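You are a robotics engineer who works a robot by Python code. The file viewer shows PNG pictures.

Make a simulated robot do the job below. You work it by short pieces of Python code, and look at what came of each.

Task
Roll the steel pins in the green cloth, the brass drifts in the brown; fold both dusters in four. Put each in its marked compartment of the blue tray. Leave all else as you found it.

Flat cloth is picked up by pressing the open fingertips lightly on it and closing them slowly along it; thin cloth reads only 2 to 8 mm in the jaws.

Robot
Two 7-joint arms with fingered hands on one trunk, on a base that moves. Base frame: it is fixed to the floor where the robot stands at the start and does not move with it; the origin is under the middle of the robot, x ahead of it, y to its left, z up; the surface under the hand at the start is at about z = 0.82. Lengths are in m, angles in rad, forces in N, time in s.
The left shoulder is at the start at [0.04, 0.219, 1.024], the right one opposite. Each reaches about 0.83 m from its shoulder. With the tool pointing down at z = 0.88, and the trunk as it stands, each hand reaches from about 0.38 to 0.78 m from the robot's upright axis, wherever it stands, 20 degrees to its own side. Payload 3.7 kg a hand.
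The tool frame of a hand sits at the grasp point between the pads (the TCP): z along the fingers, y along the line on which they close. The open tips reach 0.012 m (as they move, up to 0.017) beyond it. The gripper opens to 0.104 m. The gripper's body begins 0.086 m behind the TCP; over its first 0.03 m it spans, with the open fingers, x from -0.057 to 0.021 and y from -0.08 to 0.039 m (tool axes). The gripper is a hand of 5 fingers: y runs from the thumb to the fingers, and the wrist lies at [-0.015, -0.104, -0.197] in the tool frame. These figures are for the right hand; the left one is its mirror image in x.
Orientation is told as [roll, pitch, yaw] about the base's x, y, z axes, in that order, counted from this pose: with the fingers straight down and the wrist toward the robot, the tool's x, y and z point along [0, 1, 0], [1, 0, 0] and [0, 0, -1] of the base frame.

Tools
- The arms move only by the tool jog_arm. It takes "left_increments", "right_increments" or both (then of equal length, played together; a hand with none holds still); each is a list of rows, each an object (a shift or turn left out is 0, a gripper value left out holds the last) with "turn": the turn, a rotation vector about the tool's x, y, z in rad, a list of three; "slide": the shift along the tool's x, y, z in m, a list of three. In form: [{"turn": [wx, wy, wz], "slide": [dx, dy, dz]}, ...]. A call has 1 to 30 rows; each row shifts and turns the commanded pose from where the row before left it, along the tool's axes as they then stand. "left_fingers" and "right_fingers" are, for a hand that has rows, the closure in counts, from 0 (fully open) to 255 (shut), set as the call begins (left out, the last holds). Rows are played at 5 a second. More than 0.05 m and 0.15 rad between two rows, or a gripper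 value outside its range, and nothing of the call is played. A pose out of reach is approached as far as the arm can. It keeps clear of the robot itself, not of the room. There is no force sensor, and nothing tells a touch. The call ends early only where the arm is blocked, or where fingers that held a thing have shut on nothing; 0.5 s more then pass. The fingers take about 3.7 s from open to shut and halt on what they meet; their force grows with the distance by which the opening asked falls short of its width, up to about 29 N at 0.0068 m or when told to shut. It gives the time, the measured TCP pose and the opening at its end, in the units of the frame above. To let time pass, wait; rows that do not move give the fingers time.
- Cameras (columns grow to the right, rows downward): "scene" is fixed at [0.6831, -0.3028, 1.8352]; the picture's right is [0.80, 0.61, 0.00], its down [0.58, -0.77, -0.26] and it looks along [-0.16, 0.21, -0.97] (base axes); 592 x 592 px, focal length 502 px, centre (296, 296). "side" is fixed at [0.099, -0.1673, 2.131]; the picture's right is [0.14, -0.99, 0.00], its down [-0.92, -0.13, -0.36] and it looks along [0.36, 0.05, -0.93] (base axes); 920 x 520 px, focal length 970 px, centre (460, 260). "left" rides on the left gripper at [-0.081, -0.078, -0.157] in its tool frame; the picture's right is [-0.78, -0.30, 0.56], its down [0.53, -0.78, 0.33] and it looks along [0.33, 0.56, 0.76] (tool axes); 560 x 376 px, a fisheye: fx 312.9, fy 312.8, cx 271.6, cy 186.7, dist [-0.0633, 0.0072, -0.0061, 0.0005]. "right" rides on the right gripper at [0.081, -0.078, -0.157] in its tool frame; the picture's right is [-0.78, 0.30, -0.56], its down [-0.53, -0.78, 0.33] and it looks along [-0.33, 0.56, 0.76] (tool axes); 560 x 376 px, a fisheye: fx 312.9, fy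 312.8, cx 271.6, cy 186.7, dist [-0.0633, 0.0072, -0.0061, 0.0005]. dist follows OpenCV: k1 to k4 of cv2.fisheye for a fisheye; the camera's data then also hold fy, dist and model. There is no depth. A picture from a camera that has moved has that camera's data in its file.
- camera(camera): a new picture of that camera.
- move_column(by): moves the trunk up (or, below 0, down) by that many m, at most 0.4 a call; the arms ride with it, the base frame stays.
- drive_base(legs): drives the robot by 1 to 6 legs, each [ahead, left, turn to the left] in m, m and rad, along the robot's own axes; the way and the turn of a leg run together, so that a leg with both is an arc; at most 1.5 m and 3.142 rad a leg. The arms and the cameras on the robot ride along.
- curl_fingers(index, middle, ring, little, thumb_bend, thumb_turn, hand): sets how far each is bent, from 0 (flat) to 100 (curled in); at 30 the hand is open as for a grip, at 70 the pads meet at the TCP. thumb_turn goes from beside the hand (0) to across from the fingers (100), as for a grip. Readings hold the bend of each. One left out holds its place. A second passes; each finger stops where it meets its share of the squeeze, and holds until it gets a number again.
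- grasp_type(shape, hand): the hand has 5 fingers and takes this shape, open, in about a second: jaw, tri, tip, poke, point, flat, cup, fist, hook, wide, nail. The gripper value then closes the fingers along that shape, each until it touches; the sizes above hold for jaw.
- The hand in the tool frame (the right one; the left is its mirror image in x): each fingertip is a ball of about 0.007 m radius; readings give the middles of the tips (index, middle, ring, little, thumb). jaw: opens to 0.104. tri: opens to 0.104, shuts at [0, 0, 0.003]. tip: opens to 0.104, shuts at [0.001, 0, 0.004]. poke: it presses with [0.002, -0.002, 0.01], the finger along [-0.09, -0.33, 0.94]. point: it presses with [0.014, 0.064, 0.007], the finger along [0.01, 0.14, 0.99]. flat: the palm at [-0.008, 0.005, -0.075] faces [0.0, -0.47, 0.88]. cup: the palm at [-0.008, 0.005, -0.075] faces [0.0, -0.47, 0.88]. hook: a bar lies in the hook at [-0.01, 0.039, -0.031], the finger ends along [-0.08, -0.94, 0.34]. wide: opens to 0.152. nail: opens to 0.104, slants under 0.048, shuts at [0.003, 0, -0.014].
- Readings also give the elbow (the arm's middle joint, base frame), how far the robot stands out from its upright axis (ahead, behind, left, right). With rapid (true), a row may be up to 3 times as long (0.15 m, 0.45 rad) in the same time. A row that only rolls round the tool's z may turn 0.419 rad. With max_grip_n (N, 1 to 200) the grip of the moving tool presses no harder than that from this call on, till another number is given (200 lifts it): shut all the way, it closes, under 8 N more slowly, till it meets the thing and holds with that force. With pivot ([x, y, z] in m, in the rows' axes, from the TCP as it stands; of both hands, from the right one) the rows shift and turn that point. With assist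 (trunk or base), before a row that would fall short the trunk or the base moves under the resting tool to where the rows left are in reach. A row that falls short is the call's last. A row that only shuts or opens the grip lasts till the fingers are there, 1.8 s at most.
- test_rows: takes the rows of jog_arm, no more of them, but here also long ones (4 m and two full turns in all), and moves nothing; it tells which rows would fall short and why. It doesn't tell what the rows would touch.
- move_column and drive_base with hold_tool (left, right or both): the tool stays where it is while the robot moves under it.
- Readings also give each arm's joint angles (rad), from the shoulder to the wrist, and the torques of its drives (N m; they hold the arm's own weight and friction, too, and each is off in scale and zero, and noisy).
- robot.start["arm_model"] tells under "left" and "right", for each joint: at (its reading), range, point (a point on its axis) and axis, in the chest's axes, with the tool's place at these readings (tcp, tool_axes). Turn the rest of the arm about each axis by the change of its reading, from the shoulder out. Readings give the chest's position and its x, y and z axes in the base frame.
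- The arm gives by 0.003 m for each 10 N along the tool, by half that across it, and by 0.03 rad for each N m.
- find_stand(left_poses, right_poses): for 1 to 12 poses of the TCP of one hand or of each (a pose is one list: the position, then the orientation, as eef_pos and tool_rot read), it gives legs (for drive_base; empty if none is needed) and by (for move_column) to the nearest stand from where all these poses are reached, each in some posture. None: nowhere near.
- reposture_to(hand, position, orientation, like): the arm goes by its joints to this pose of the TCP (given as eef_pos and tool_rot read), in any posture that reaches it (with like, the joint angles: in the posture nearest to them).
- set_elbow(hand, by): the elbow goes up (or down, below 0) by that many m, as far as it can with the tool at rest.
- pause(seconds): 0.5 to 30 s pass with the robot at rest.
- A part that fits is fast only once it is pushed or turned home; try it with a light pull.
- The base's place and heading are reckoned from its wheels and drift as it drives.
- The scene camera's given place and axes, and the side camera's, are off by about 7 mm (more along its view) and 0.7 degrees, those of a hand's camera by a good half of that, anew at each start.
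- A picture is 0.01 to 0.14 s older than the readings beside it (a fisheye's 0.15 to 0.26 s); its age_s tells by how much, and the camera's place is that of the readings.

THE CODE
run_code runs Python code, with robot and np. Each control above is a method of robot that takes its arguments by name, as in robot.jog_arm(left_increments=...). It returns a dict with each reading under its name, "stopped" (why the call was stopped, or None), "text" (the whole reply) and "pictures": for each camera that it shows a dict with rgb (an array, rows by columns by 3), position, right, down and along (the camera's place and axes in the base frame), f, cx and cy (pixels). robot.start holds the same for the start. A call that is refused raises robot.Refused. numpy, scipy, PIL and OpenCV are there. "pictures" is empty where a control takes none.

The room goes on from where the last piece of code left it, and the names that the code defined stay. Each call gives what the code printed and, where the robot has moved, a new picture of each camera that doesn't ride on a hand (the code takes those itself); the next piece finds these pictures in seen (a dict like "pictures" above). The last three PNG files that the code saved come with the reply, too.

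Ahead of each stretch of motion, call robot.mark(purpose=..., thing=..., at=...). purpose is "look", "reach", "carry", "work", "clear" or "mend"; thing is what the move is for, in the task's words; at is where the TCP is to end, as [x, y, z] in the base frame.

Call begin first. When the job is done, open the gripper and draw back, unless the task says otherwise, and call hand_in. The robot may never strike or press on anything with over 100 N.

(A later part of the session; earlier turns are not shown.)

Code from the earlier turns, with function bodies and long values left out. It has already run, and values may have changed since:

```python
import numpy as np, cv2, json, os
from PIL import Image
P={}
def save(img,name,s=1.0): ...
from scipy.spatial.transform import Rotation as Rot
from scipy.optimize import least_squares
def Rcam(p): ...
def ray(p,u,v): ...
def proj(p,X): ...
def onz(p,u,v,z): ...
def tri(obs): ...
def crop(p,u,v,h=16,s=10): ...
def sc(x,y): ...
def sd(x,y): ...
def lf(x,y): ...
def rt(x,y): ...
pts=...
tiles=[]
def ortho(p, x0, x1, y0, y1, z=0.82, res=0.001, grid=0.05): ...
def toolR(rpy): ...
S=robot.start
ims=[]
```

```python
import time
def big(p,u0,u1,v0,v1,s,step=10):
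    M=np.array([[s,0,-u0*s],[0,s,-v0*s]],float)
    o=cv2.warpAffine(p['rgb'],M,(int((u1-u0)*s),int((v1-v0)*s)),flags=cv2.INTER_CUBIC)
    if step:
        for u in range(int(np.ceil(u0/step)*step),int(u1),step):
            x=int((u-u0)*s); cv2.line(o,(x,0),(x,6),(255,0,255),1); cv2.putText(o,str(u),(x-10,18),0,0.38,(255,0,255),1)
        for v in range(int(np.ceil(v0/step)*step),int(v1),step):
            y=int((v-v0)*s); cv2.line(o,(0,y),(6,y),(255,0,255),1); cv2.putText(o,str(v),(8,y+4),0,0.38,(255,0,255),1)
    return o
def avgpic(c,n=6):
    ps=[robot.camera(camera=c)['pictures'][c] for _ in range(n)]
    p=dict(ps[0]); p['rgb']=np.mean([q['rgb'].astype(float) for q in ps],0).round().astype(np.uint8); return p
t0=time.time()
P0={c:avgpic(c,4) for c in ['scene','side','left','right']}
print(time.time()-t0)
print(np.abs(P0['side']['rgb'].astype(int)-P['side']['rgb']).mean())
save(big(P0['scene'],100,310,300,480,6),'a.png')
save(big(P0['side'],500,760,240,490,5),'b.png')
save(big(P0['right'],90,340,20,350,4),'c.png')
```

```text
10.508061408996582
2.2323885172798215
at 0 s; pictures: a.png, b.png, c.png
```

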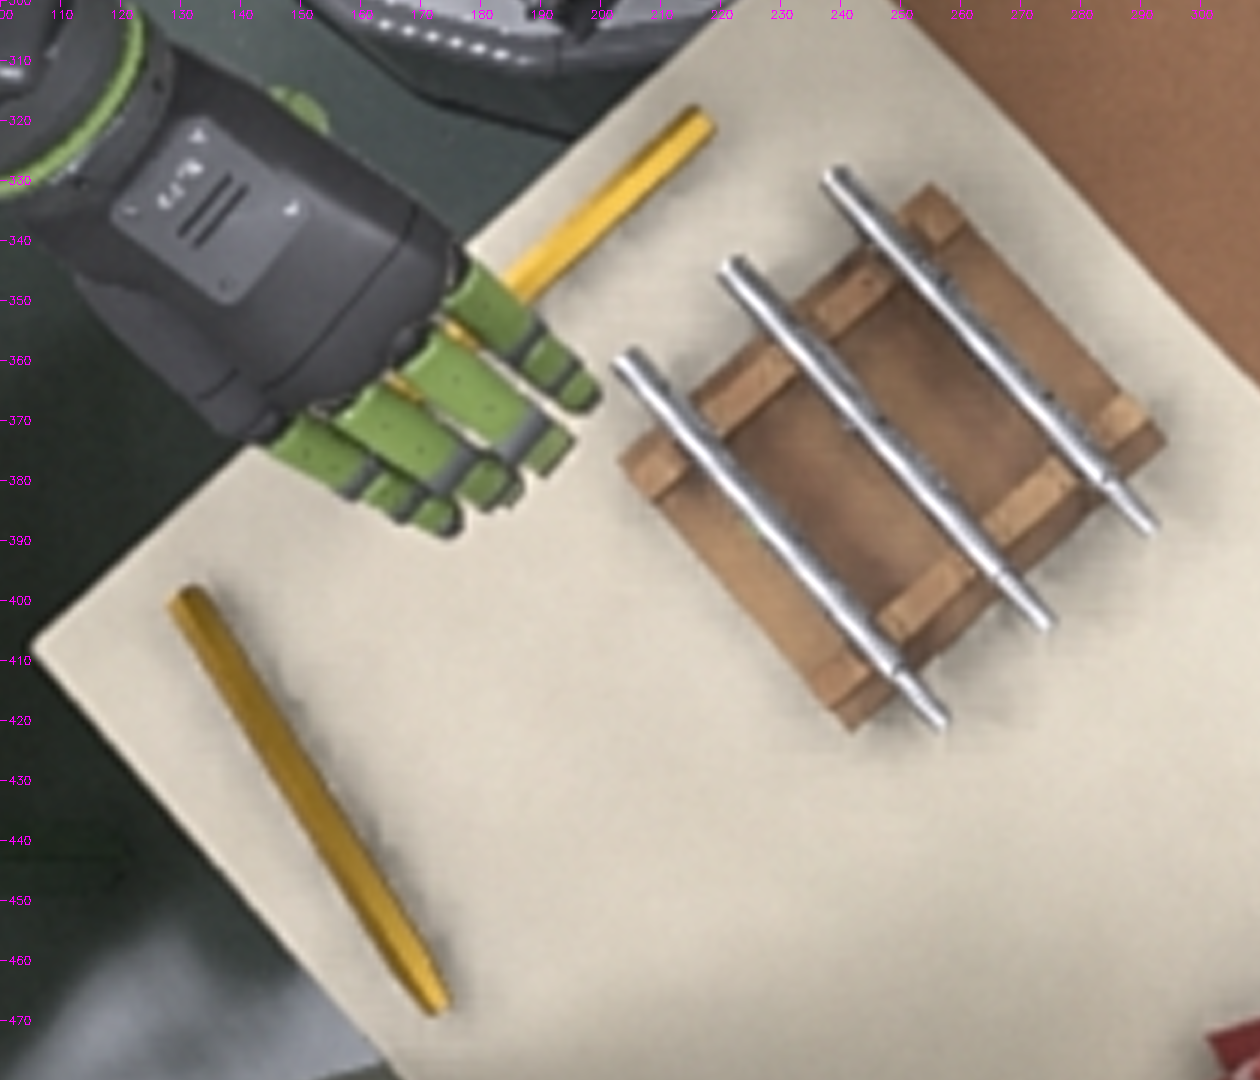

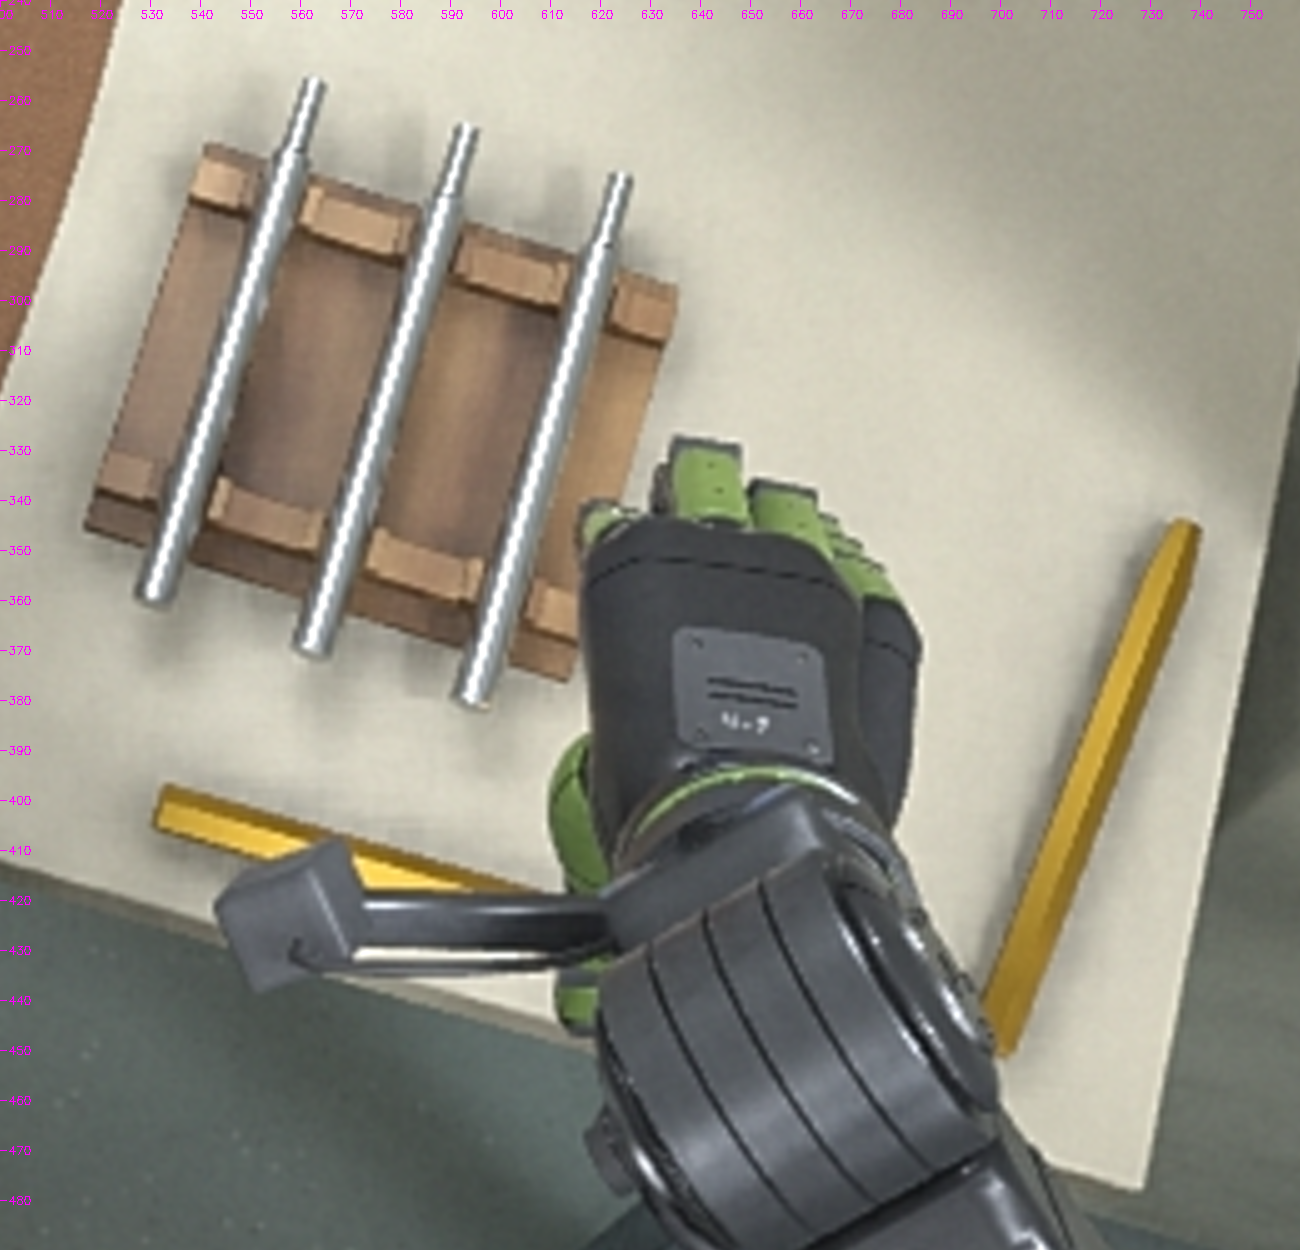

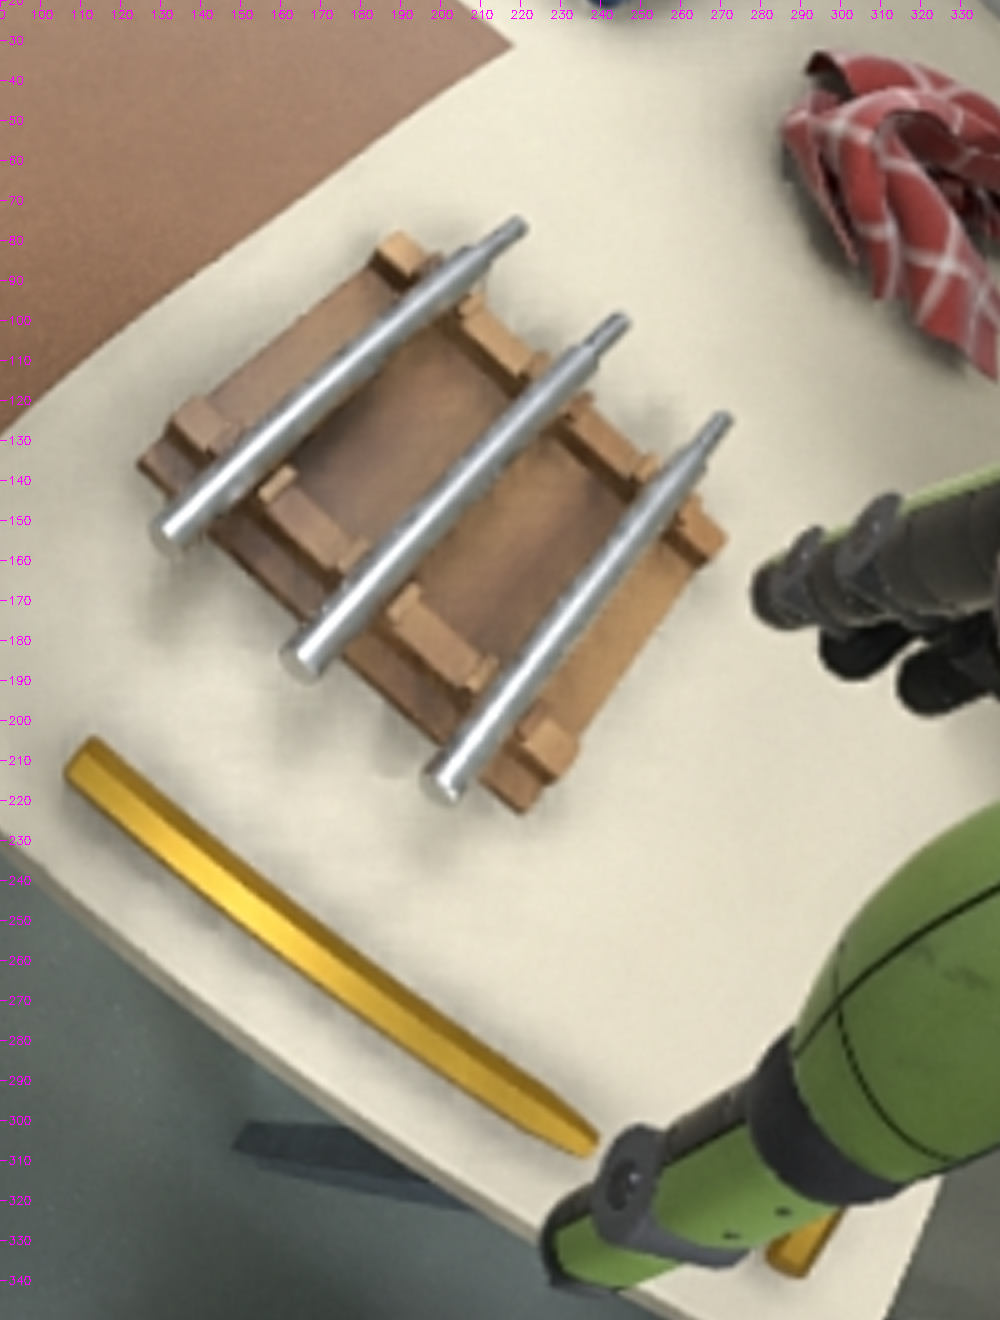

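```python
save(big(P0['scene'],360,592,230,535,4),'a.png')
save(big(P0['side'],180,600,0,200,4,20),'b.png')
save(big(P0['left'],150,500,0,270,4),'c.png')
```

```text
at 0 s; pictures: a.png, b.png, c.png
```

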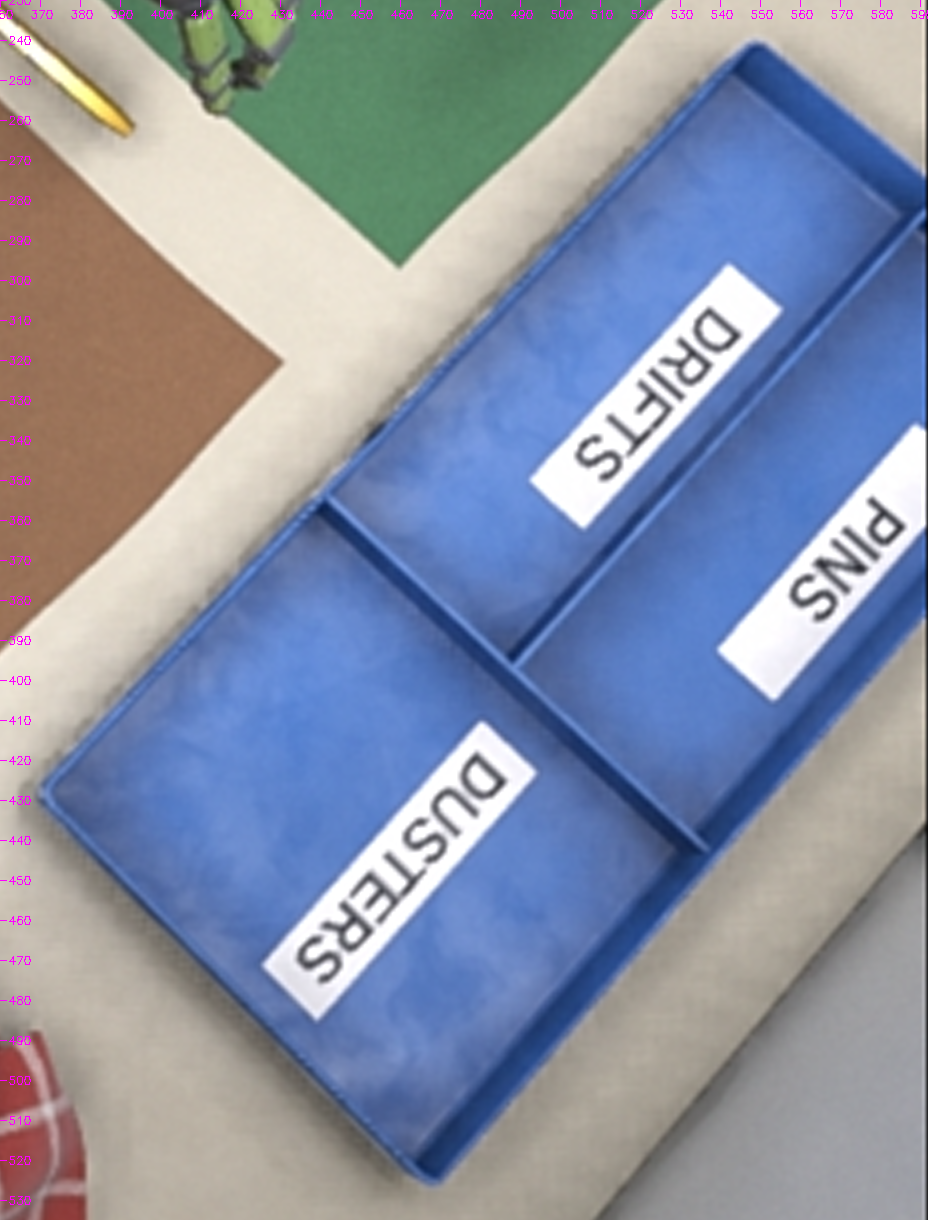

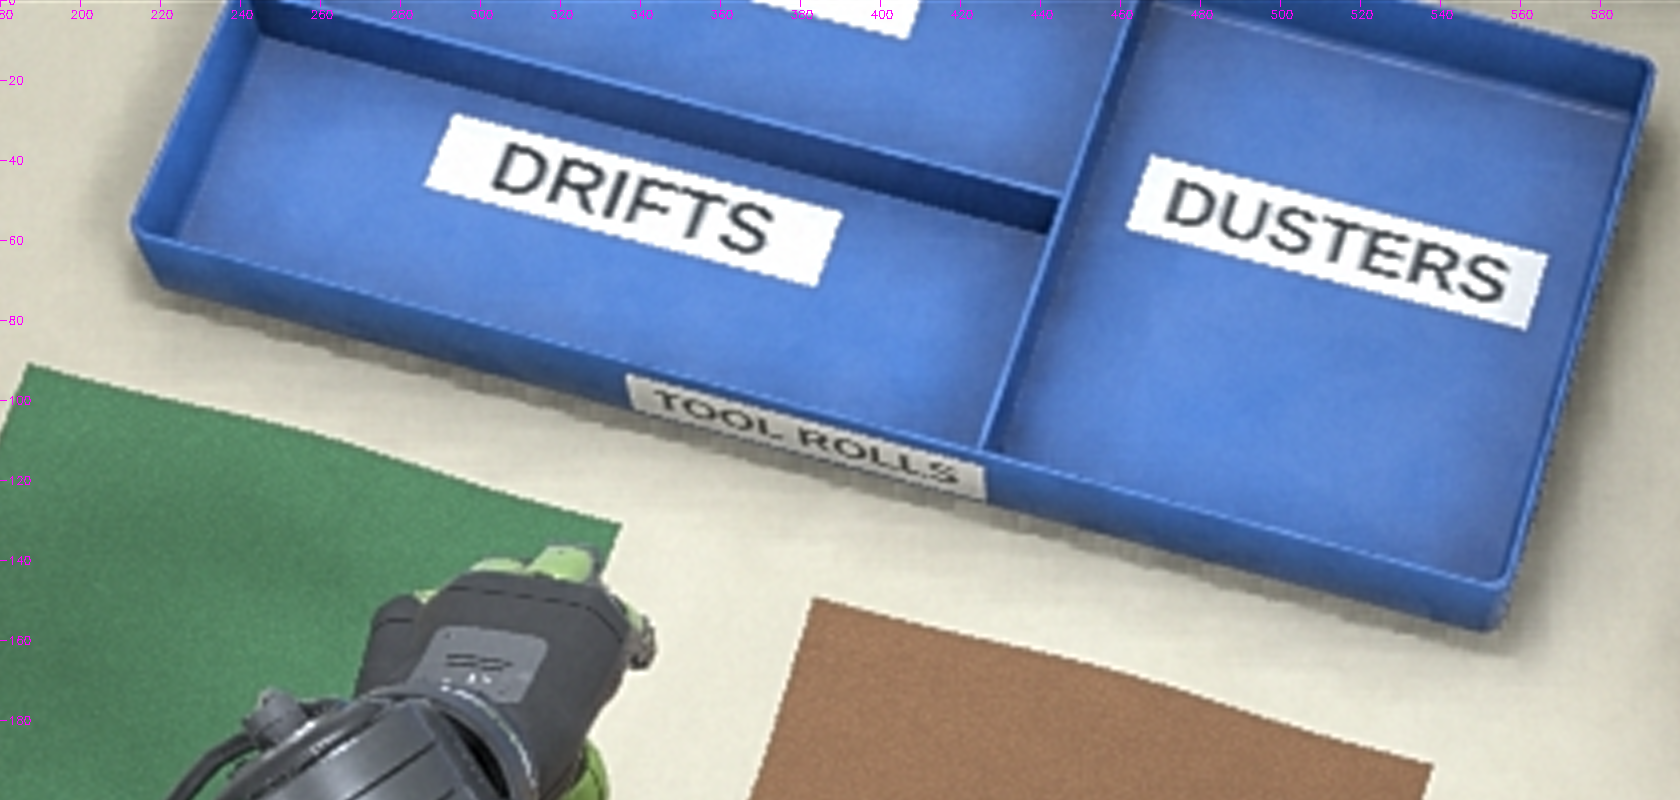

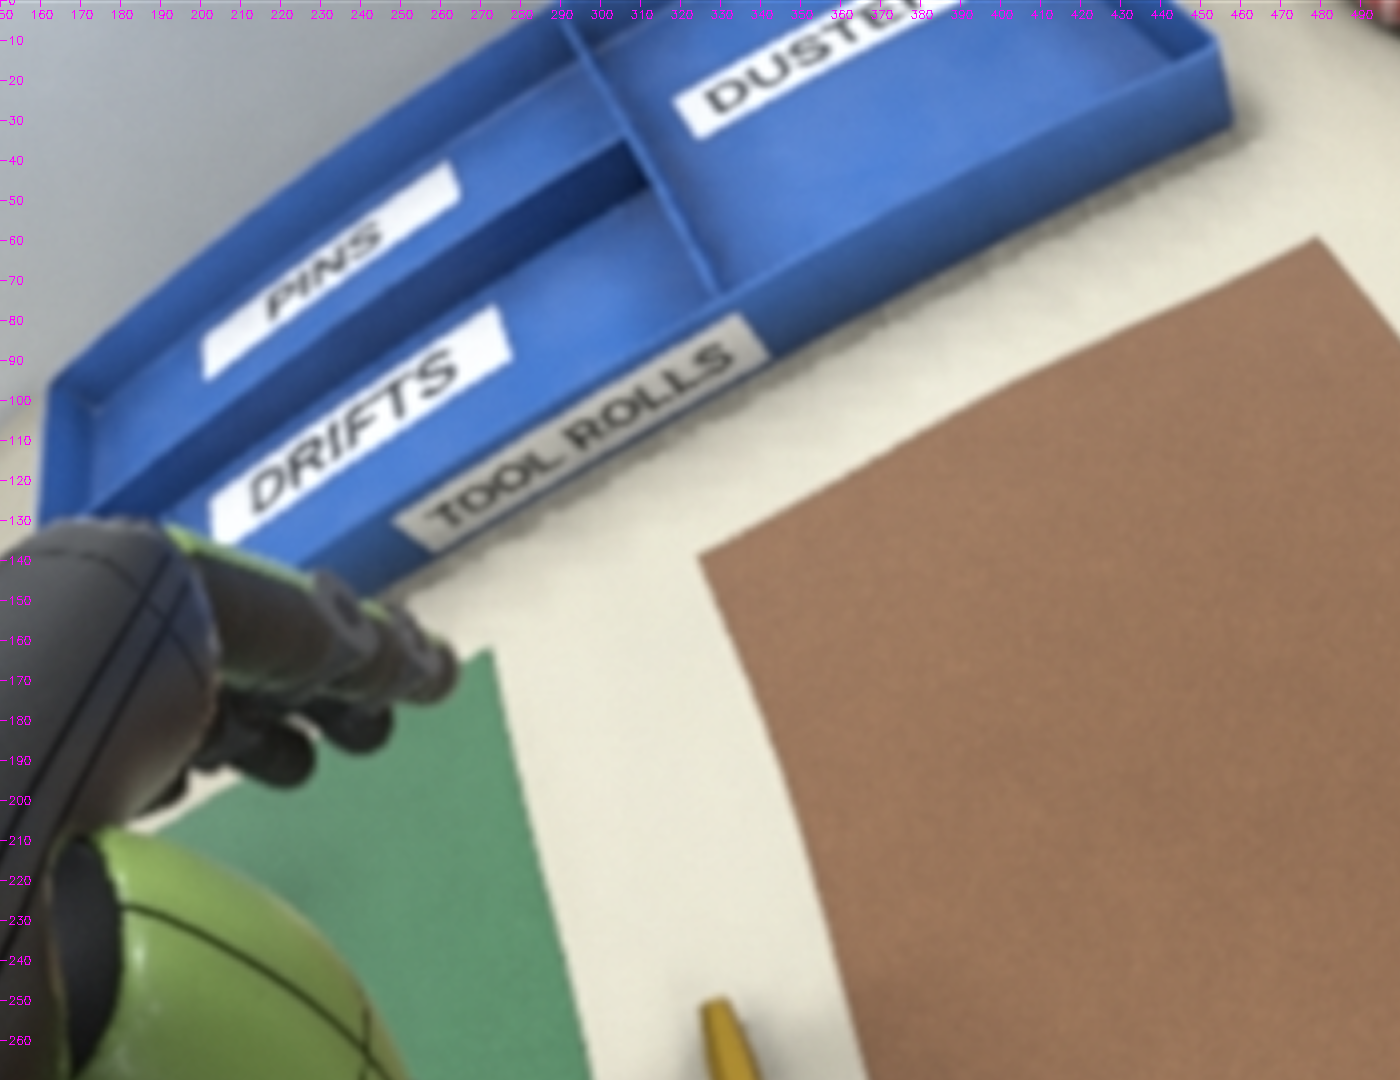

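```python
A=lambda x,y:(100+x/6,300+y/6); B=lambda x,y:(500+x/5,240+y/5); C=lambda x,y:(90+x/4,20+y/4)
D=lambda x,y:(360+x/4,230+y/4); E=lambda x,y:(180+x/4,y/4); F=lambda x,y:(150+x/4,y/4)
def off(uv,a,b): return (uv[0]+a,uv[1]+b)
OBS={ # name: (height class, {pic:uv})
'brNL':('cloth',{'scene':sc(722,493),'side':off(sd(633,666),-.3,.3)}),
'brNR':('cloth',{'scene':off(sc(546,657),-.7,-.3),'side':off(sd(964,764),-.7,0),'right':off(rt(103,851),-.9,.7)}),
'brFR':('cloth',{'scene':off(sc(770,888),0,.3),'side':E(1434,765),'left':F(1318,235),'right':C(515,45)}),
'brFL':('cloth',{'scene':D(285,361),'side':E(813,597),'left':F(697,554)}),
'grFR':('cloth',{'scene':D(399,269),'side':E(622,524),'left':F(492,646)}),
'grFL':('cloth',{'scene':sc(1172,489),'side':E(28,364)}),
'grNR':('cloth',{'scene':sc(770,434),'side':sd(520,651)}),
'tabNR':('tab',{'scene':A(30,648),'side':B(1143,1190),'right':off(rt(486,1190),-1,1.2)}),
'p1n':('pin',{'scene':A(832,174),'side':B(152,600),'right':C(166,537)}),
'p1f':('pin',{'scene':A(1152,528),'side':B(315,80),'right':C(519,225)}),
'p2n':('pin',{'scene':A(730,264),'side':B(311,652),'right':C(299,664)}),
'p2f':('pin',{'scene':A(1047,625),'side':B(467,127),'right':C(621,321)}),
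'p3n':('pin',{'scene':A(624,357),'side':B(470,703),'right':C(440,785)}),
'p3f':('pin',{'scene':A(942,722),'side':B(621,176),'right':C(723,419)}),
'dAl':('drift',{'scene':A(704,115),'side':B(160,807),'right':C(80,757)}),
'dBf':('drift',{'scene':A(437,1010),'side':B(1187,527)}),
'dBn':('drift',{'scene':A(185,597),'right':C(787,1265)}),
'dCf':('drift',{'scene':D(130,132),'side':sd(662,450),'left':F(714,1002)}),
'LdFL':('floor',{'scene':D(783,309),'side':E(453,113),'left':F(208,497)}),
'LdNL':('floor',{'scene':D(729,262),'side':E(423,185)}),
'LdFR':('floor',{'scene':D(584,530),'side':E(843,211),'left':F(497,303)}),
'LdNR':('floor',{'scene':D(529,480),'side':E(817,287),'left':F(514,358)}),
'LuNL':('floor',{'scene':D(482,720),'side':E(1126,227),'left':F(697,141)}),
'LuFL':('floor',{'scene':D(538,773),'side':E(1150,154),'left':F(672,97)}),
'LuNR':('floor',{'scene':D(261,965),'side':E(1527,331)}),
'LuFR':('floor',{'scene':D(317,1022),'side':E(1549,254)}),
'LpNR':('floor',{'scene':D(717,650),'side':E(909,40),'left':F(462,194)}),
'LpFR':('floor',{'scene':D(774,702),'left':F(447,159)}),
'LpNL':('floor',{'scene':D(917,423),'left':F(203,383)}),
'rimT':('rim',{'scene':D(320,497),'side':E(984,450),'left':F(722,297)}),
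'rimNR':('rim',{'scene':D(43,797),'side':E(1502,584),'left':F(1214,43)}),
'rimNL':('rim',{'scene':D(752,43),'side':E(134,224)}),
'rimFR':('rim',{'scene':D(432,1184),'side':E(1654,61)}),
}
# fingertips seen by the hand cameras (tool frame point, pixel)
TIPS={'left':[(0,F(428,672)),(1,F(360,722)),(2,F(283,757))],
      'right':[(0,C(785,597)),(1,C(853,645)),(2,C(932,682))]}
TIPOBS={h:[(np.array(S[h+'_fingertips'][i]),uv) for i,uv in TIPS[h]] for h in TIPS}
PICS={c:dict(P0[c],cam=c,T=(np.array(S[c+'_eef_pos']),toolR(S[c+'_tool_rot'])) if c in('left','right') else None) for c in P0}
CAL={c:np.zeros(6) for c in P0}
def corr(p,cam,d=None,e=None):
    d=CAL[cam] if d is None else d
    R=Rcam(p); pos=p['position']+R@d[:3]; R2=R@Rot.from_rotvec(d[3:]).as_matrix()
    if e is not None: pos=pos+e[:3]; R2=Rot.from_rotvec(e[3:]).as_matrix()@R2
    q=dict(p); q.update(position=pos,right=R2[:,0],down=R2[:,1],along=R2[:,2]); return q
def BA(verbose=True,zprior=(0.82,0.006)):
    cams=['scene','side','left','right']; hp=[k for k in PICS if PICS[k]['cam'] in('left','right')]
    names=list(OBS); cls=sorted({OBS[n][0] for n in names if OBS[n][0] not in(None,'cloth','tab','drift')})
    X0=[tri([(corr(PICS[k],PICS[k]['cam']),uv) for k,uv in OBS[n][1].items()])[0] for n in names]
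    x0=np.concatenate([np.concatenate([CAL[c] for c in cams]),np.zeros(6*len(hp)),[0.82],[np.mean([X0[i][2] for i,n in enumerate(names) if OBS[n][0]==c]) for c in cls],np.ravel(X0)])
    def un(x):
        d={c:x[6*i:6*i+6] for i,c in enumerate(cams)}; o=24
        e={k:x[o+6*i:o+6*i+6] for i,k in enumerate(hp)}; o+=6*len(hp)
        zt=x[o]; zc=dict(zip(cls,x[o+1:o+1+len(cls)])); zc.update(cloth=zt+0.001,tab=zt,drift=zt+0.0055)
        return d,e,zt,zc,x[o+1+len(cls):].reshape(-1,3)
    def f(x):
        d,e,zt,zc,X=un(x); r=[]
        Q={k:corr(p,p['cam'],d[p['cam']],e.get(k)) for k,p in PICS.items()}
        for i,n in enumerate(names):
            for k,uv in OBS[n][1].items(): r+=list((proj(Q[k],X[i])-uv)/0.6)
            if OBS[n][0]: r.append((X[i][2]-zc[OBS[n][0]])/0.0008)
        for h in TIPOBS:
            p=PICS[h]; q=corr(p,h,d[h]); T,R=p['T']
            for t,uv in TIPOBS[h]: r+=list((proj(q,T+R@t)-uv)/1.2)
        for c in cams:
            s=1 if c in('scene','side') else 0.55
            r+=list(d[c][:3]/(np.array([.004,.004,.008])*s))+list(d[c][3:]/(0.008*s))
        for k in hp: r+=list(e[k][:3]/0.002)+list(e[k][3:]/0.004)
        r.append((zt-zprior[0])/zprior[1])
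        return np.array(r)
    s=least_squares(f,x0,loss='soft_l1',f_scale=2,x_scale=0.003)
    d,e,zt,zc,X=un(s.x)
    if verbose:
        print('cost',s.cost,'n',len(s.fun),'zt',zt,zc)
        for c in cams: print(c,d[c])
        for k in hp: print('e',k,e[k])
    return d,e,zt,zc,dict(zip(names,X))
d,e,ZT,zc,XP=BA()
for n,X in XP.items(): print(n,X,[round(float(np.linalg.norm(proj(corr(PICS[k],PICS[k]['cam'],d[PICS[k]['cam']],e.get(k)),X)-uv)),1) for k,uv in OBS[n][1].items()])
CAL.update(d)
```

```text
cost 23.39767780718594 n 258 zt 0.8167536594265266 {'floor': np.float64(0.8209687980642844), 'pin': np.float64(0.8409666669961434), 'rim': np.float64(0.8570780866743397), 'cloth': np.float64(0.8177536594265266), 'tab': np.float64(0.8167536594265266), 'drift': np.float64(0.8222536594265265)}
scene [-0.0021  0.0002  0.0004  0.0079 -0.0107 -0.    ]
side [-0.0021 -0.0012  0.002  -0.0041  0.0024 -0.0046]
left [ 0.001   0.001  -0.0023 -0.0011 -0.0036  0.0007]
right [-0.0003 -0.0005  0.0002 -0.003  -0.0004 -0.002 ]
e left [ 0.0004 -0.0002  0.0013  0.0039 -0.0026  0.0004]
e right [-0.0003  0.     -0.0008 -0.0014  0.0036 -0.0001]
brNL [0.4569 0.0862 0.8177] [0.2, 0.2]
brNR [ 0.4211 -0.1528  0.8175] [0.9, 0.2, 0.3]
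brFR [ 0.72   -0.1979  0.8183] [0.4, 0.3, 0.4, 0.9]
brFL [0.7554 0.0417 0.8178] [0.2, 0.2, 0.3]
grFR [0.7751 0.1194 0.8175] [0.3, 0.2, 0.5]
grFL [0.8101 0.3593 0.8178] [0.2, 0.2]
grNR [0.4569 0.1669 0.8177] [0.5, 0.3]
tabNR [ 0.3387 -0.498   0.8165] [0.5, 0.2, 0.4]
p1n [ 0.4552 -0.2159  0.841 ] [0.1, 0.1, 0.1]
p1f [ 0.6129 -0.2438  0.841 ] [0.2, 0.2, 0.1]
p2n [ 0.447  -0.2604  0.8409] [0.3, 0.1, 0.0]
p2f [ 0.6048 -0.2884  0.8409] [0.3, 0.4, 0.2]
p3n [ 0.4396 -0.3048  0.8411] [0.3, 0.4, 0.4]
p3f [ 0.5966 -0.3328  0.8409] [0.2, 0.3, 0.2]
dAl [ 0.4029 -0.2255  0.8223] [0.4, 0.2, 0.2]
dBf [ 0.5227 -0.5007  0.8223] [0.4, 0.3]
dBn [ 0.3705 -0.455   0.8224] [0.3, 0.2]
dCf [0.6208 0.0959 0.8222] [0.3, 0.3, 0.2]
LdFL [0.9445 0.2194 0.8211] [0.1, 0.2, 0.3]
LdNL [0.9098 0.2244 0.821 ] [0.2, 0.2]
LdFR [0.9222 0.0585 0.8208] [0.2, 0.2, 0.5]
LdNR [0.8868 0.0633 0.8208] [0.4, 0.2, 0.4]
LuNL [ 0.9312 -0.0518  0.8208] [0.0, 0.2, 0.3]
LuFL [ 0.966  -0.0571  0.8212] [0.1, 0.3, 0.6]
LuNR [ 0.9079 -0.2127  0.8209] [0.2, 0.2]
LuFR [ 0.9432 -0.2177  0.821 ] [0.1, 0.1]
LpNR [1.005  0.0462 0.8211] [0.5, 0.3, 0.5]
LpFR [1.0403 0.0423 0.8211] [0.1, 0.2]
LpNL [1.028  0.2086 0.8207] [0.2, 0.4]
rimT [ 0.8046 -0.0162  0.857 ] [1.0, 0.5, 0.8]
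rimNR [ 0.7781 -0.214   0.8569] [0.8, 0.4, 0.5]
rimNL [0.8533 0.3178 0.8572] [1.1, 0.8]
rimFR [ 1.0119 -0.2472  0.8572] [0.2, 0.2]
at 0 s; pictures: none, as the robot has not moved
```

```python
def pic(c):
    r=robot.camera(camera=c); p=r['pictures'][c]; q=corr(p,c); q['raw']=p; q['cam']=c; return q
Q={c:corr(P0[c],c) for c in P0}
tNL=onz(Q['scene'],*sc(1123,87),ZT); tFR=onz(Q['side'],*sd(1622,88),ZT)
print(tNL,tFR,XP['tabNR'])
dv=tNL-XP['tabNR']; du=tFR-XP['tabNR']
print(np.arctan2(dv[0],dv[1]),np.arctan2(-du[1],du[0]),np.linalg.norm(dv),np.linalg.norm(du))
TH=-0.1405
RT=Rot.from_euler('z',TH).as_matrix()
def W(u,v,h): return RT@np.array([u,v,0.])+np.array([0,0,ZT+h])   # table frame (turned base frame) -> base
def Tb(X): return RT.T@(np.asarray(X,float)-np.array([0,0,ZT]))
print('table',Tb(tNL),Tb(tFR))
for n in ['tabNR','brNL','brNR','brFR','brFL','grFR','grFL','grNR','p1n','p1f','p2n','p2f','p3n','p3f','dAl','dBf','dBn','dCf','rimT','rimNR','rimNL','rimFR']: print(n,Tb(XP[n]))
print('grNL',Tb(onz(Q['scene'],*sc(931,288),ZT)))
print('dCn',Tb(onz(Q['scene'],*sc(745,476),ZT+.0055)),Tb(onz(Q['side'],*sd(596,652),ZT+.0055)))
print('dAr',Tb(onz(Q['right'],*C(592,1148),ZT+.0055)))
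print('div',Tb(onz(Q['scene'],*D(513,660),ZT+.036)),Tb(onz(Q['scene'],*D(706,850),ZT+.04)))
# body by symmetry
def sym(a,b):
    f=lambda z:onz(Q['scene'],*a,z)[1]+onz(Q['scene'],*b,z)[1]
    from scipy.optimize import brentq
    z=brentq(f,-0.5,1.6); return onz(Q['scene'],*a,z),onz(Q['scene'],*b,z)
print('chest top',sym(sc(183,296),sc(415,65)))
print('chest bottom',sym(sc(288,434),sc(468,243)))
print('strut feet',sym(sc(430,655),sc(562,487)))
print('strut ring',sym(sc(395,624),sc(537,460)))
for z in (0.15,0.2,0.25): print([onz(Q['scene'],*sc(*a),z) for a in [(597,530),(540,392),(400,700)]])
save(big(Q['scene'],0,300,60,340,4,20),'a.png')
```

```text
[0.5222 0.7467 0.8168] [ 1.0383 -0.5956  0.8168] [ 0.3387 -0.498   0.8165]
0.1462975505599711 0.1385942852883722 1.2581385309413535 0.7062948382065506
table [0.4124 0.8124 0.    ] [ 1.1114 -0.4443  0.    ]
tabNR [ 0.4052 -0.4457 -0.0002]
brNL [0.4403 0.1494 0.001 ]
brNR [ 0.4383 -0.0923  0.0008]
brFR [ 0.7406 -0.0951  0.0015]
brFL [0.7421 0.1471 0.0011]
grFR [0.7507 0.2267 0.0008]
grFL [0.7518 0.4692 0.001 ]
grNR [0.429  0.2293 0.0009]
p1n [ 0.481  -0.15    0.0242]
p1f [ 0.641  -0.1556  0.0243]
p2n [ 0.4791 -0.1952  0.0241]
p2f [ 0.6392 -0.2008  0.0242]
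p3n [ 0.4779 -0.2403  0.0243]
p3f [ 0.6373 -0.246   0.0241]
dAl [ 0.4305 -0.1669  0.0056]
dBf [ 0.5877 -0.4225  0.0055]
dBn [ 0.4306 -0.3987  0.0056]
dCf [0.6012 0.1819 0.0054]
rimT [0.799  0.0966 0.0403]
rimNR [ 0.8004 -0.103   0.0402]
rimNL [0.8004 0.4342 0.0404]
rimFR [ 1.0366 -0.103   0.0404]
grNL [0.4318 0.4715 0.    ]
dCn [0.4452 0.1775 0.0055] [0.442  0.1763 0.0055]
dAr [ 0.4318 -0.3279  0.0055]
div [0.9149 0.1024 0.036 ] [1.0326 0.0975 0.04  ]
chest top (array([ 0.0874, -0.1365,  1.0889]), array([0.0892, 0.1365, 1.0889]))
chest bottom (array([ 0.0954, -0.1348,  0.8628]), array([0.0973, 0.1348, 0.8628]))
strut feet (array([ 0.1361, -0.1667,  0.237 ]), array([0.1235, 0.1667, 0.237 ]))
strut ring (array([ 0.0791, -0.1656,  0.2808]), array([0.0801, 0.1656, 0.2808]))
[array([0.1862, 0.1675, 0.15  ]), array([-0.0456,  0.306 ,  0.15  ]), array([ 0.1164, -0.2434,  0.15  ])]
[array([0.2009, 0.1535, 0.2   ]), array([-0.024 ,  0.2879,  0.2   ]), array([ 0.1332, -0.2452,  0.2   ])]
[array([0.2156, 0.1395, 0.25  ]), array([-0.0024,  0.2698,  0.25  ]), array([ 0.1499, -0.247 ,  0.25  ])]
at 0 s; pictures: a.png
```

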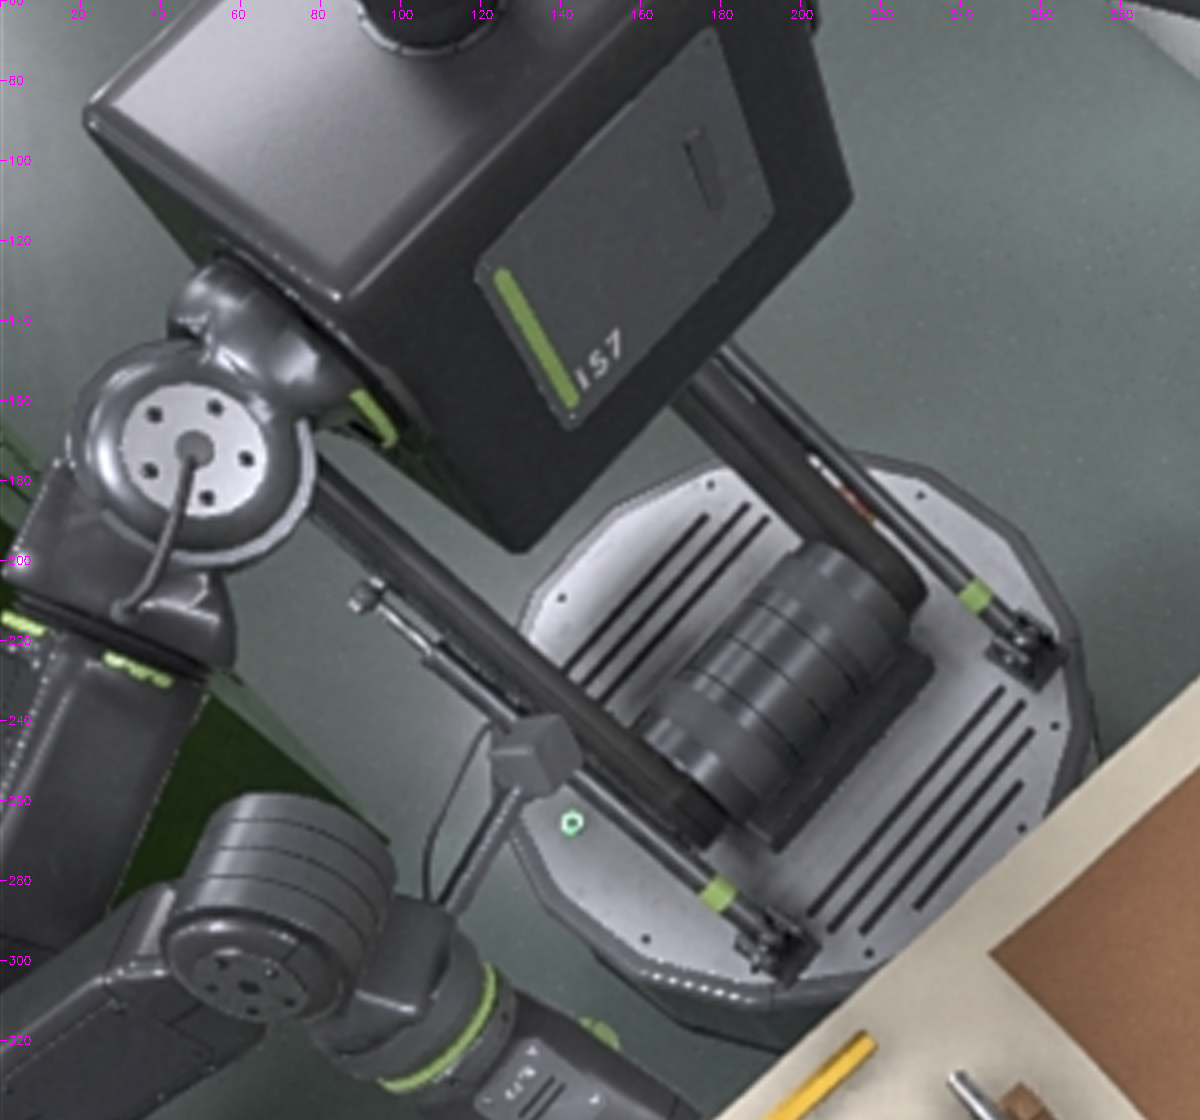

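```python
lib = r'''
AM=robot.start['arm_model']
R0=np.array([[0,1,0],[1,0,0],[0,0,-1.]]).T
def TR(yaw=0,pitch=0,roll=0):
    "tool orientation in the table frame, degrees; pitch>0 tips the fingers toward the thumb side (backward), <0 forward"
    return Rot.from_euler('xyz',np.radians([roll,pitch,yaw])).as_matrix()@R0
def fk(h,q,full=False):
    m=AM[h]; R=np.eye(3); t=np.zeros(3); P_=[];A_=[]
    for i in range(7):
        a=np.array(m['axis'][i]); a=a/np.linalg.norm(a); p=np.array(m['point'][i])
        P_.append(R@p+t); A_.append(R@a)
        th=q[i]-m['at'][i]; K=np.array([[0,-a[2],a[1]],[a[2],0,-a[0]],[-a[1],a[0],0]])
        Ri=np.eye(3)+np.sin(th)*K+(1-np.cos(th))*K@K
        t=R@(p-Ri@p)+t; R=R@Ri
    tcp=R@np.array(m['tcp'])+t; Rt=R@np.array(m['tool_axes']).T
    return (tcp,Rt,np.array(P_),np.array(A_)) if full else (tcp,Rt)
def jac(h,q):
    tcp,Rt,P_,A_=fk(h,q,True)
    return np.vstack([np.cross(A_,tcp-P_).T,A_.T]),tcp,Rt,P_
def ik(h,p,R,q0,it=80):
    rg=np.array(AM[h]['range']); q=np.array(q0,float); mid=rg.mean(1); half=(rg[:,1]-rg[:,0])/2
    for k in range(it):
        J,t,Rt,P_=jac(h,q)
        er=np.concatenate([p-t,0.3*Rot.from_matrix(R@Rt.T).as_rotvec()]); J=J*np.array([1,1,1,.3,.3,.3])[:,None]
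        Ji=J.T@np.linalg.inv(J@J.T+1e-4*np.eye(6))
        g=-((q-mid)/half)**7*0.15*(k<it-15)
        dq=Ji@er+(np.eye(7)-Ji@J)@g
        dq*=min(1,0.25/(np.abs(dq).max()+1e-9)); q=np.clip(q+dq,rg[:,0],rg[:,1])
    J,t,Rt,P_=jac(h,q)
    return q,np.linalg.norm(p-t)+0.3*np.linalg.norm(Rot.from_matrix(R@Rt.T).as_rotvec()),np.minimum(q-rg[:,0],rg[:,1]-q).min(),P_[3]
def chain(h,stand,poses,q0=None,show=True):
    "stand=(u,v,chest z[,heading deg]) in table frame"
    q=np.array(LAST[h+'_joint angles'] if q0 is None else q0); c=np.array([stand[0],stand[1],stand[2]-ZT]); out=[]
    Rh=Rot.from_euler('z',np.radians(stand[3] if len(stand)>3 else 0)).as_matrix()
    for p,R in poses:
        q,e,m,el=ik(h,Rh.T@(np.array(p)-c),Rh.T@R,q); out.append((e,m))
        if show: print('  ',h,np.round(p,3),'err %.3f margin %.2f'%(e,m),np.round(q,2),'elbow',np.round(Rh@el+c,2))
    return out
'''
exec(lib); LAST=robot.start
for st in [(0.10,0.0,1.10),(0.15,0.03,1.12),(0.18,0.08,1.15),(0.15,0.15,1.15)]:
    print(st)
    chain('left',st,[((0.56,-0.153,0.028),TR(-92)),((0.56,-0.243,0.028),TR(-92)),((0.53,0.1,0.1),TR(-45)),((0.50,0.349,0.012),TR(0)),((0.45,0.42,0.012),TR(0))])
    chain('right',st,[((0.56,-0.243,0.028),TR(88)),((0.53,0.1,0.1),TR(45)),((0.50,0.349,0.012),TR(0)),((0.45,0.27,0.012),TR(20))])
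```

```text
(0.1, 0.0, 1.1)
   left [ 0.56  -0.153  0.028] err 0.000 margin 0.42 [ 1.26  0.02 -1.3   1.24  1.48 -1.13 -0.5 ] elbow [0.44 0.21 0.19]
   left [ 0.56  -0.243  0.028] err 0.000 margin 0.13 [ 1.35 -0.28 -1.41  0.86  1.61 -1.04 -0.58] elbow [0.43 0.12 0.22]
   left [0.53 0.1  0.1 ] err 0.000 margin 0.38 [ 1.47  0.88 -1.4   2.13  1.26 -1.11  0.51] elbow [0.35 0.45 0.26]
   left [0.5   0.349 0.012] err 0.000 margin 0.28 [ 1.13  1.54 -1.41  2.24  0.86 -0.92  0.94] elbow [0.17 0.54 0.27]
   left [0.45  0.42  0.012] err 0.000 margin 0.29 [ 1.01  1.82 -1.39  2.22  1.01 -0.65  0.72] elbow [0.09 0.53 0.32]
   right [ 0.56  -0.243  0.028] err 0.399 margin 0.00 [ 0.85  0.75 -0.58  1.49 -1.56  1.62 -3.  ] elbow [ 0.33 -0.43  0.14]
   right [0.53 0.1  0.1 ] err 0.000 margin 0.65 [ 1.64  0.25 -1.6   1.84 -2.01  1.11 -2.22] elbow [ 0.45 -0.28  0.31]
   right [0.5   0.349 0.012] err 0.340 margin 0.00 [ 1.36 -0.4  -1.65  0.82 -2.37  1.53 -1.52] elbow [ 0.42 -0.08  0.22]
   right [0.45  0.27  0.012] err 0.034 margin 0.00 [ 1.46 -0.4  -1.73  1.39 -2.3   1.42 -1.55] elbow [ 0.42 -0.08  0.25]
(0.15, 0.03, 1.12)
   left [ 0.56  -0.153  0.028] err 0.000 margin 0.39 [ 1.21 -0.01 -1.37  1.37  1.38 -1.07 -0.33] elbow [0.49 0.23 0.2 ]
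   left [ 0.56  -0.243  0.028] err 0.000 margin 0.09 [ 1.3  -0.31 -1.47  0.98  1.5  -0.98 -0.4 ] elbow [0.47 0.14 0.23]
   left [0.53 0.1  0.1 ] err 0.000 margin 0.21 [ 1.42  0.83 -1.43  2.3   1.09 -1.16  0.74] elbow [0.41 0.47 0.27]
   left [0.5   0.349 0.012] err 0.000 margin 0.10 [ 1.02  1.58 -1.44  2.42  0.63 -0.94  1.16] elbow [0.2  0.57 0.3 ]
   left [0.45  0.42  0.012] err 0.000 margin 0.12 [ 0.87  1.9  -1.45  2.4   0.66 -0.58  1.04] elbow [0.12 0.56 0.36]
   right [ 0.56  -0.243  0.028] err 0.405 margin 0.00 [ 0.61  0.84 -0.39  1.66 -1.56  1.64 -3.  ] elbow [ 0.33 -0.42  0.14]
   right [0.53 0.1  0.1 ] err 0.000 margin 0.44 [ 1.56  0.35 -1.59  2.08 -2.14  1.2  -2.09] elbow [ 0.49 -0.28  0.3 ]
   right [0.5   0.349 0.012] err 0.257 margin 0.00 [ 1.26 -0.4  -1.67  1.06 -2.46  1.65 -1.41] elbow [ 0.46 -0.05  0.22]
   right [0.45  0.27  0.012] err 0.004 margin 0.00 [ 1.45 -0.4  -1.81  1.61 -2.33  1.49 -1.36] elbow [ 0.47 -0.05  0.27]
(0.18, 0.08, 1.15)
   left [ 0.56  -0.153  0.028] err 0.000 margin 0.26 [ 1.18 -0.14 -1.45  1.28  1.31 -1.   -0.26] elbow [0.51 0.24 0.22]
   left [ 0.56  -0.243  0.028] err 0.073 margin 0.00 [ 1.25 -0.4  -1.53  0.81  1.48 -0.91 -0.41] elbow [0.49 0.16 0.25]
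   left [0.53 0.1  0.1 ] err 0.000 margin 0.18 [ 1.39  0.65 -1.53  2.34  0.89 -1.23  0.97] elbow [0.48 0.48 0.29]
   left [0.5   0.349 0.012] err 0.006 margin 0.00 [ 0.89  1.44 -1.5   2.51  0.35 -1.11  1.4 ] elbow [0.27 0.61 0.3 ]
   left [0.45  0.42  0.012] err 0.013 margin 0.00 [ 0.7   1.81 -1.49  2.51  0.21 -0.73  1.43] elbow [0.18 0.61 0.38]
   right [ 0.56  -0.243  0.028] err 0.458 margin 0.00 [ 0.43  0.89 -0.23  1.63 -1.56  1.66 -3.  ] elbow [ 0.32 -0.38  0.16]
   right [0.53 0.1  0.1 ] err 0.000 margin 0.24 [ 1.42  0.51 -1.57  2.27 -2.27  1.25 -2.09] elbow [ 0.5  -0.28  0.29]
   right [0.5   0.349 0.012] err 0.134 margin 0.00 [ 1.19 -0.4  -1.74  1.28 -2.51  1.7  -1.3 ] elbow [0.48 0.   0.22]
   right [0.45  0.27  0.012] err 0.000 margin 0.07 [ 1.44 -0.33 -1.92  1.83 -2.39  1.53 -1.18] elbow [ 0.51 -0.02  0.29]
(0.15, 0.15, 1.15)
   left [ 0.56  -0.153  0.028] err 0.044 margin 0.00 [ 1.26 -0.4  -1.5   0.75  1.54 -0.92 -0.52] elbow [0.46 0.23 0.25]
   left [ 0.56  -0.243  0.028] err 0.375 margin 0.00 [ 1.27 -0.4  -1.5   0.29  1.64 -0.92 -0.68] elbow [0.46 0.23 0.25]
   left [0.53 0.1  0.1 ] err 0.000 margin 0.40 [ 1.47  0.41 -1.6   2.11  0.91 -1.19  1.03] elbow [0.49 0.48 0.3 ]
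   left [0.5   0.349 0.012] err 0.000 margin 0.05 [ 1.03  1.11 -1.58  2.46  0.39 -1.37  1.49] elbow [0.32 0.65 0.25]
   left [0.45  0.42  0.012] err 0.047 margin 0.00 [ 0.82  1.49 -1.48  2.51  0.29 -1.1   1.43] elbow [0.22 0.69 0.3 ]
   right [ 0.56  -0.243  0.028] err 0.549 margin 0.00 [ 0.67  0.9  -0.35  1.23 -1.55  1.73 -3.  ] elbow [ 0.33 -0.31  0.19]
   right [0.53 0.1  0.1 ] err 0.000 margin 0.24 [ 1.34  0.77 -1.47  2.28 -2.17  1.15 -2.35] elbow [ 0.42 -0.27  0.28]
   right [0.5   0.349 0.012] err 0.000 margin 0.04 [ 1.44 -0.37 -1.89  1.53 -2.28  1.56 -1.13] elbow [0.47 0.06 0.29]
   right [0.45  0.27  0.012] err 0.000 margin 0.27 [ 1.56 -0.13 -2.01  2.03 -2.41  1.43 -1.12] elbow [ 0.5  -0.01  0.32]
at 0 s; pictures: none, as the robot has not moved
```

```python
X,e_=tri([(Q['scene'],sc(65,1160)),(Q['side'],sd(1790,585))]); print('corner',Tb(X),e_)
X,e_=tri([(Q['scene'],sc(100,1125)),(Q['side'],sd(1790,585))]); print('corner',Tb(X),e_)
for z in (0,0.4,0.8): print(z,'foot',Tb(onz(Q['side'],*sd(1667,1030),z)),Tb(onz(Q['side'],*sd(1465,955),z)),'green',Tb(onz(Q['scene'],*sc(180,960),z)),Tb(onz(Q['scene'],*sc(190,580),z)),'left thing',Tb(onz(Q['side'],*sd(110,610),z)),Tb(onz(Q['scene'],*sc(610,135),z)),Tb(onz(Q['scene'],*sc(750,250),z)))
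def gam(im,g=0.55): return (255*(im/255.)**g).astype(np.uint8)
save(gam(Q['scene']['rgb']),'a.png',2); save(gam(Q['side']['rgb']),'b.png',1.6); save(gam(Q['right']['rgb']),'c.png',2)
```

```text
corner [ 0.5634 -0.5015  0.3681] [9.397490685819976, 9.777360526894574]
corner [ 0.5619 -0.4913  0.3637] [1.9306005320594355, 2.1196833417869776]
0 foot [ 0.5677 -0.8591 -0.8168] [ 0.585  -0.637  -0.8168] green [ 0.1733 -0.7598 -0.8168] [-0.3261 -0.3475 -0.8168] left thing [ 0.533   0.9348 -0.8168] [-0.4756  0.8255 -0.8168] [-0.0966  0.8326 -0.8168]
0.4 foot [ 0.4841 -0.7258 -0.4168] [ 0.4982 -0.5454 -0.4168] green [ 0.2919 -0.639  -0.4168] [-0.0986 -0.3166 -0.4168] left thing [ 0.4559  0.7312 -0.4168] [-0.2155  0.6007 -0.4168] [ 0.0808  0.6062 -0.4168]
0.8 foot [ 0.4005 -0.5924 -0.0168] [ 0.4113 -0.4538 -0.0168] green [ 0.4105 -0.5182 -0.0168] [ 0.1289 -0.2857 -0.0168] left thing [ 0.3788  0.5276 -0.0168] [ 0.0446  0.3759 -0.0168] [ 0.2583  0.3799 -0.0168]
at 0 s; pictures: a.png, b.png, c.png
```

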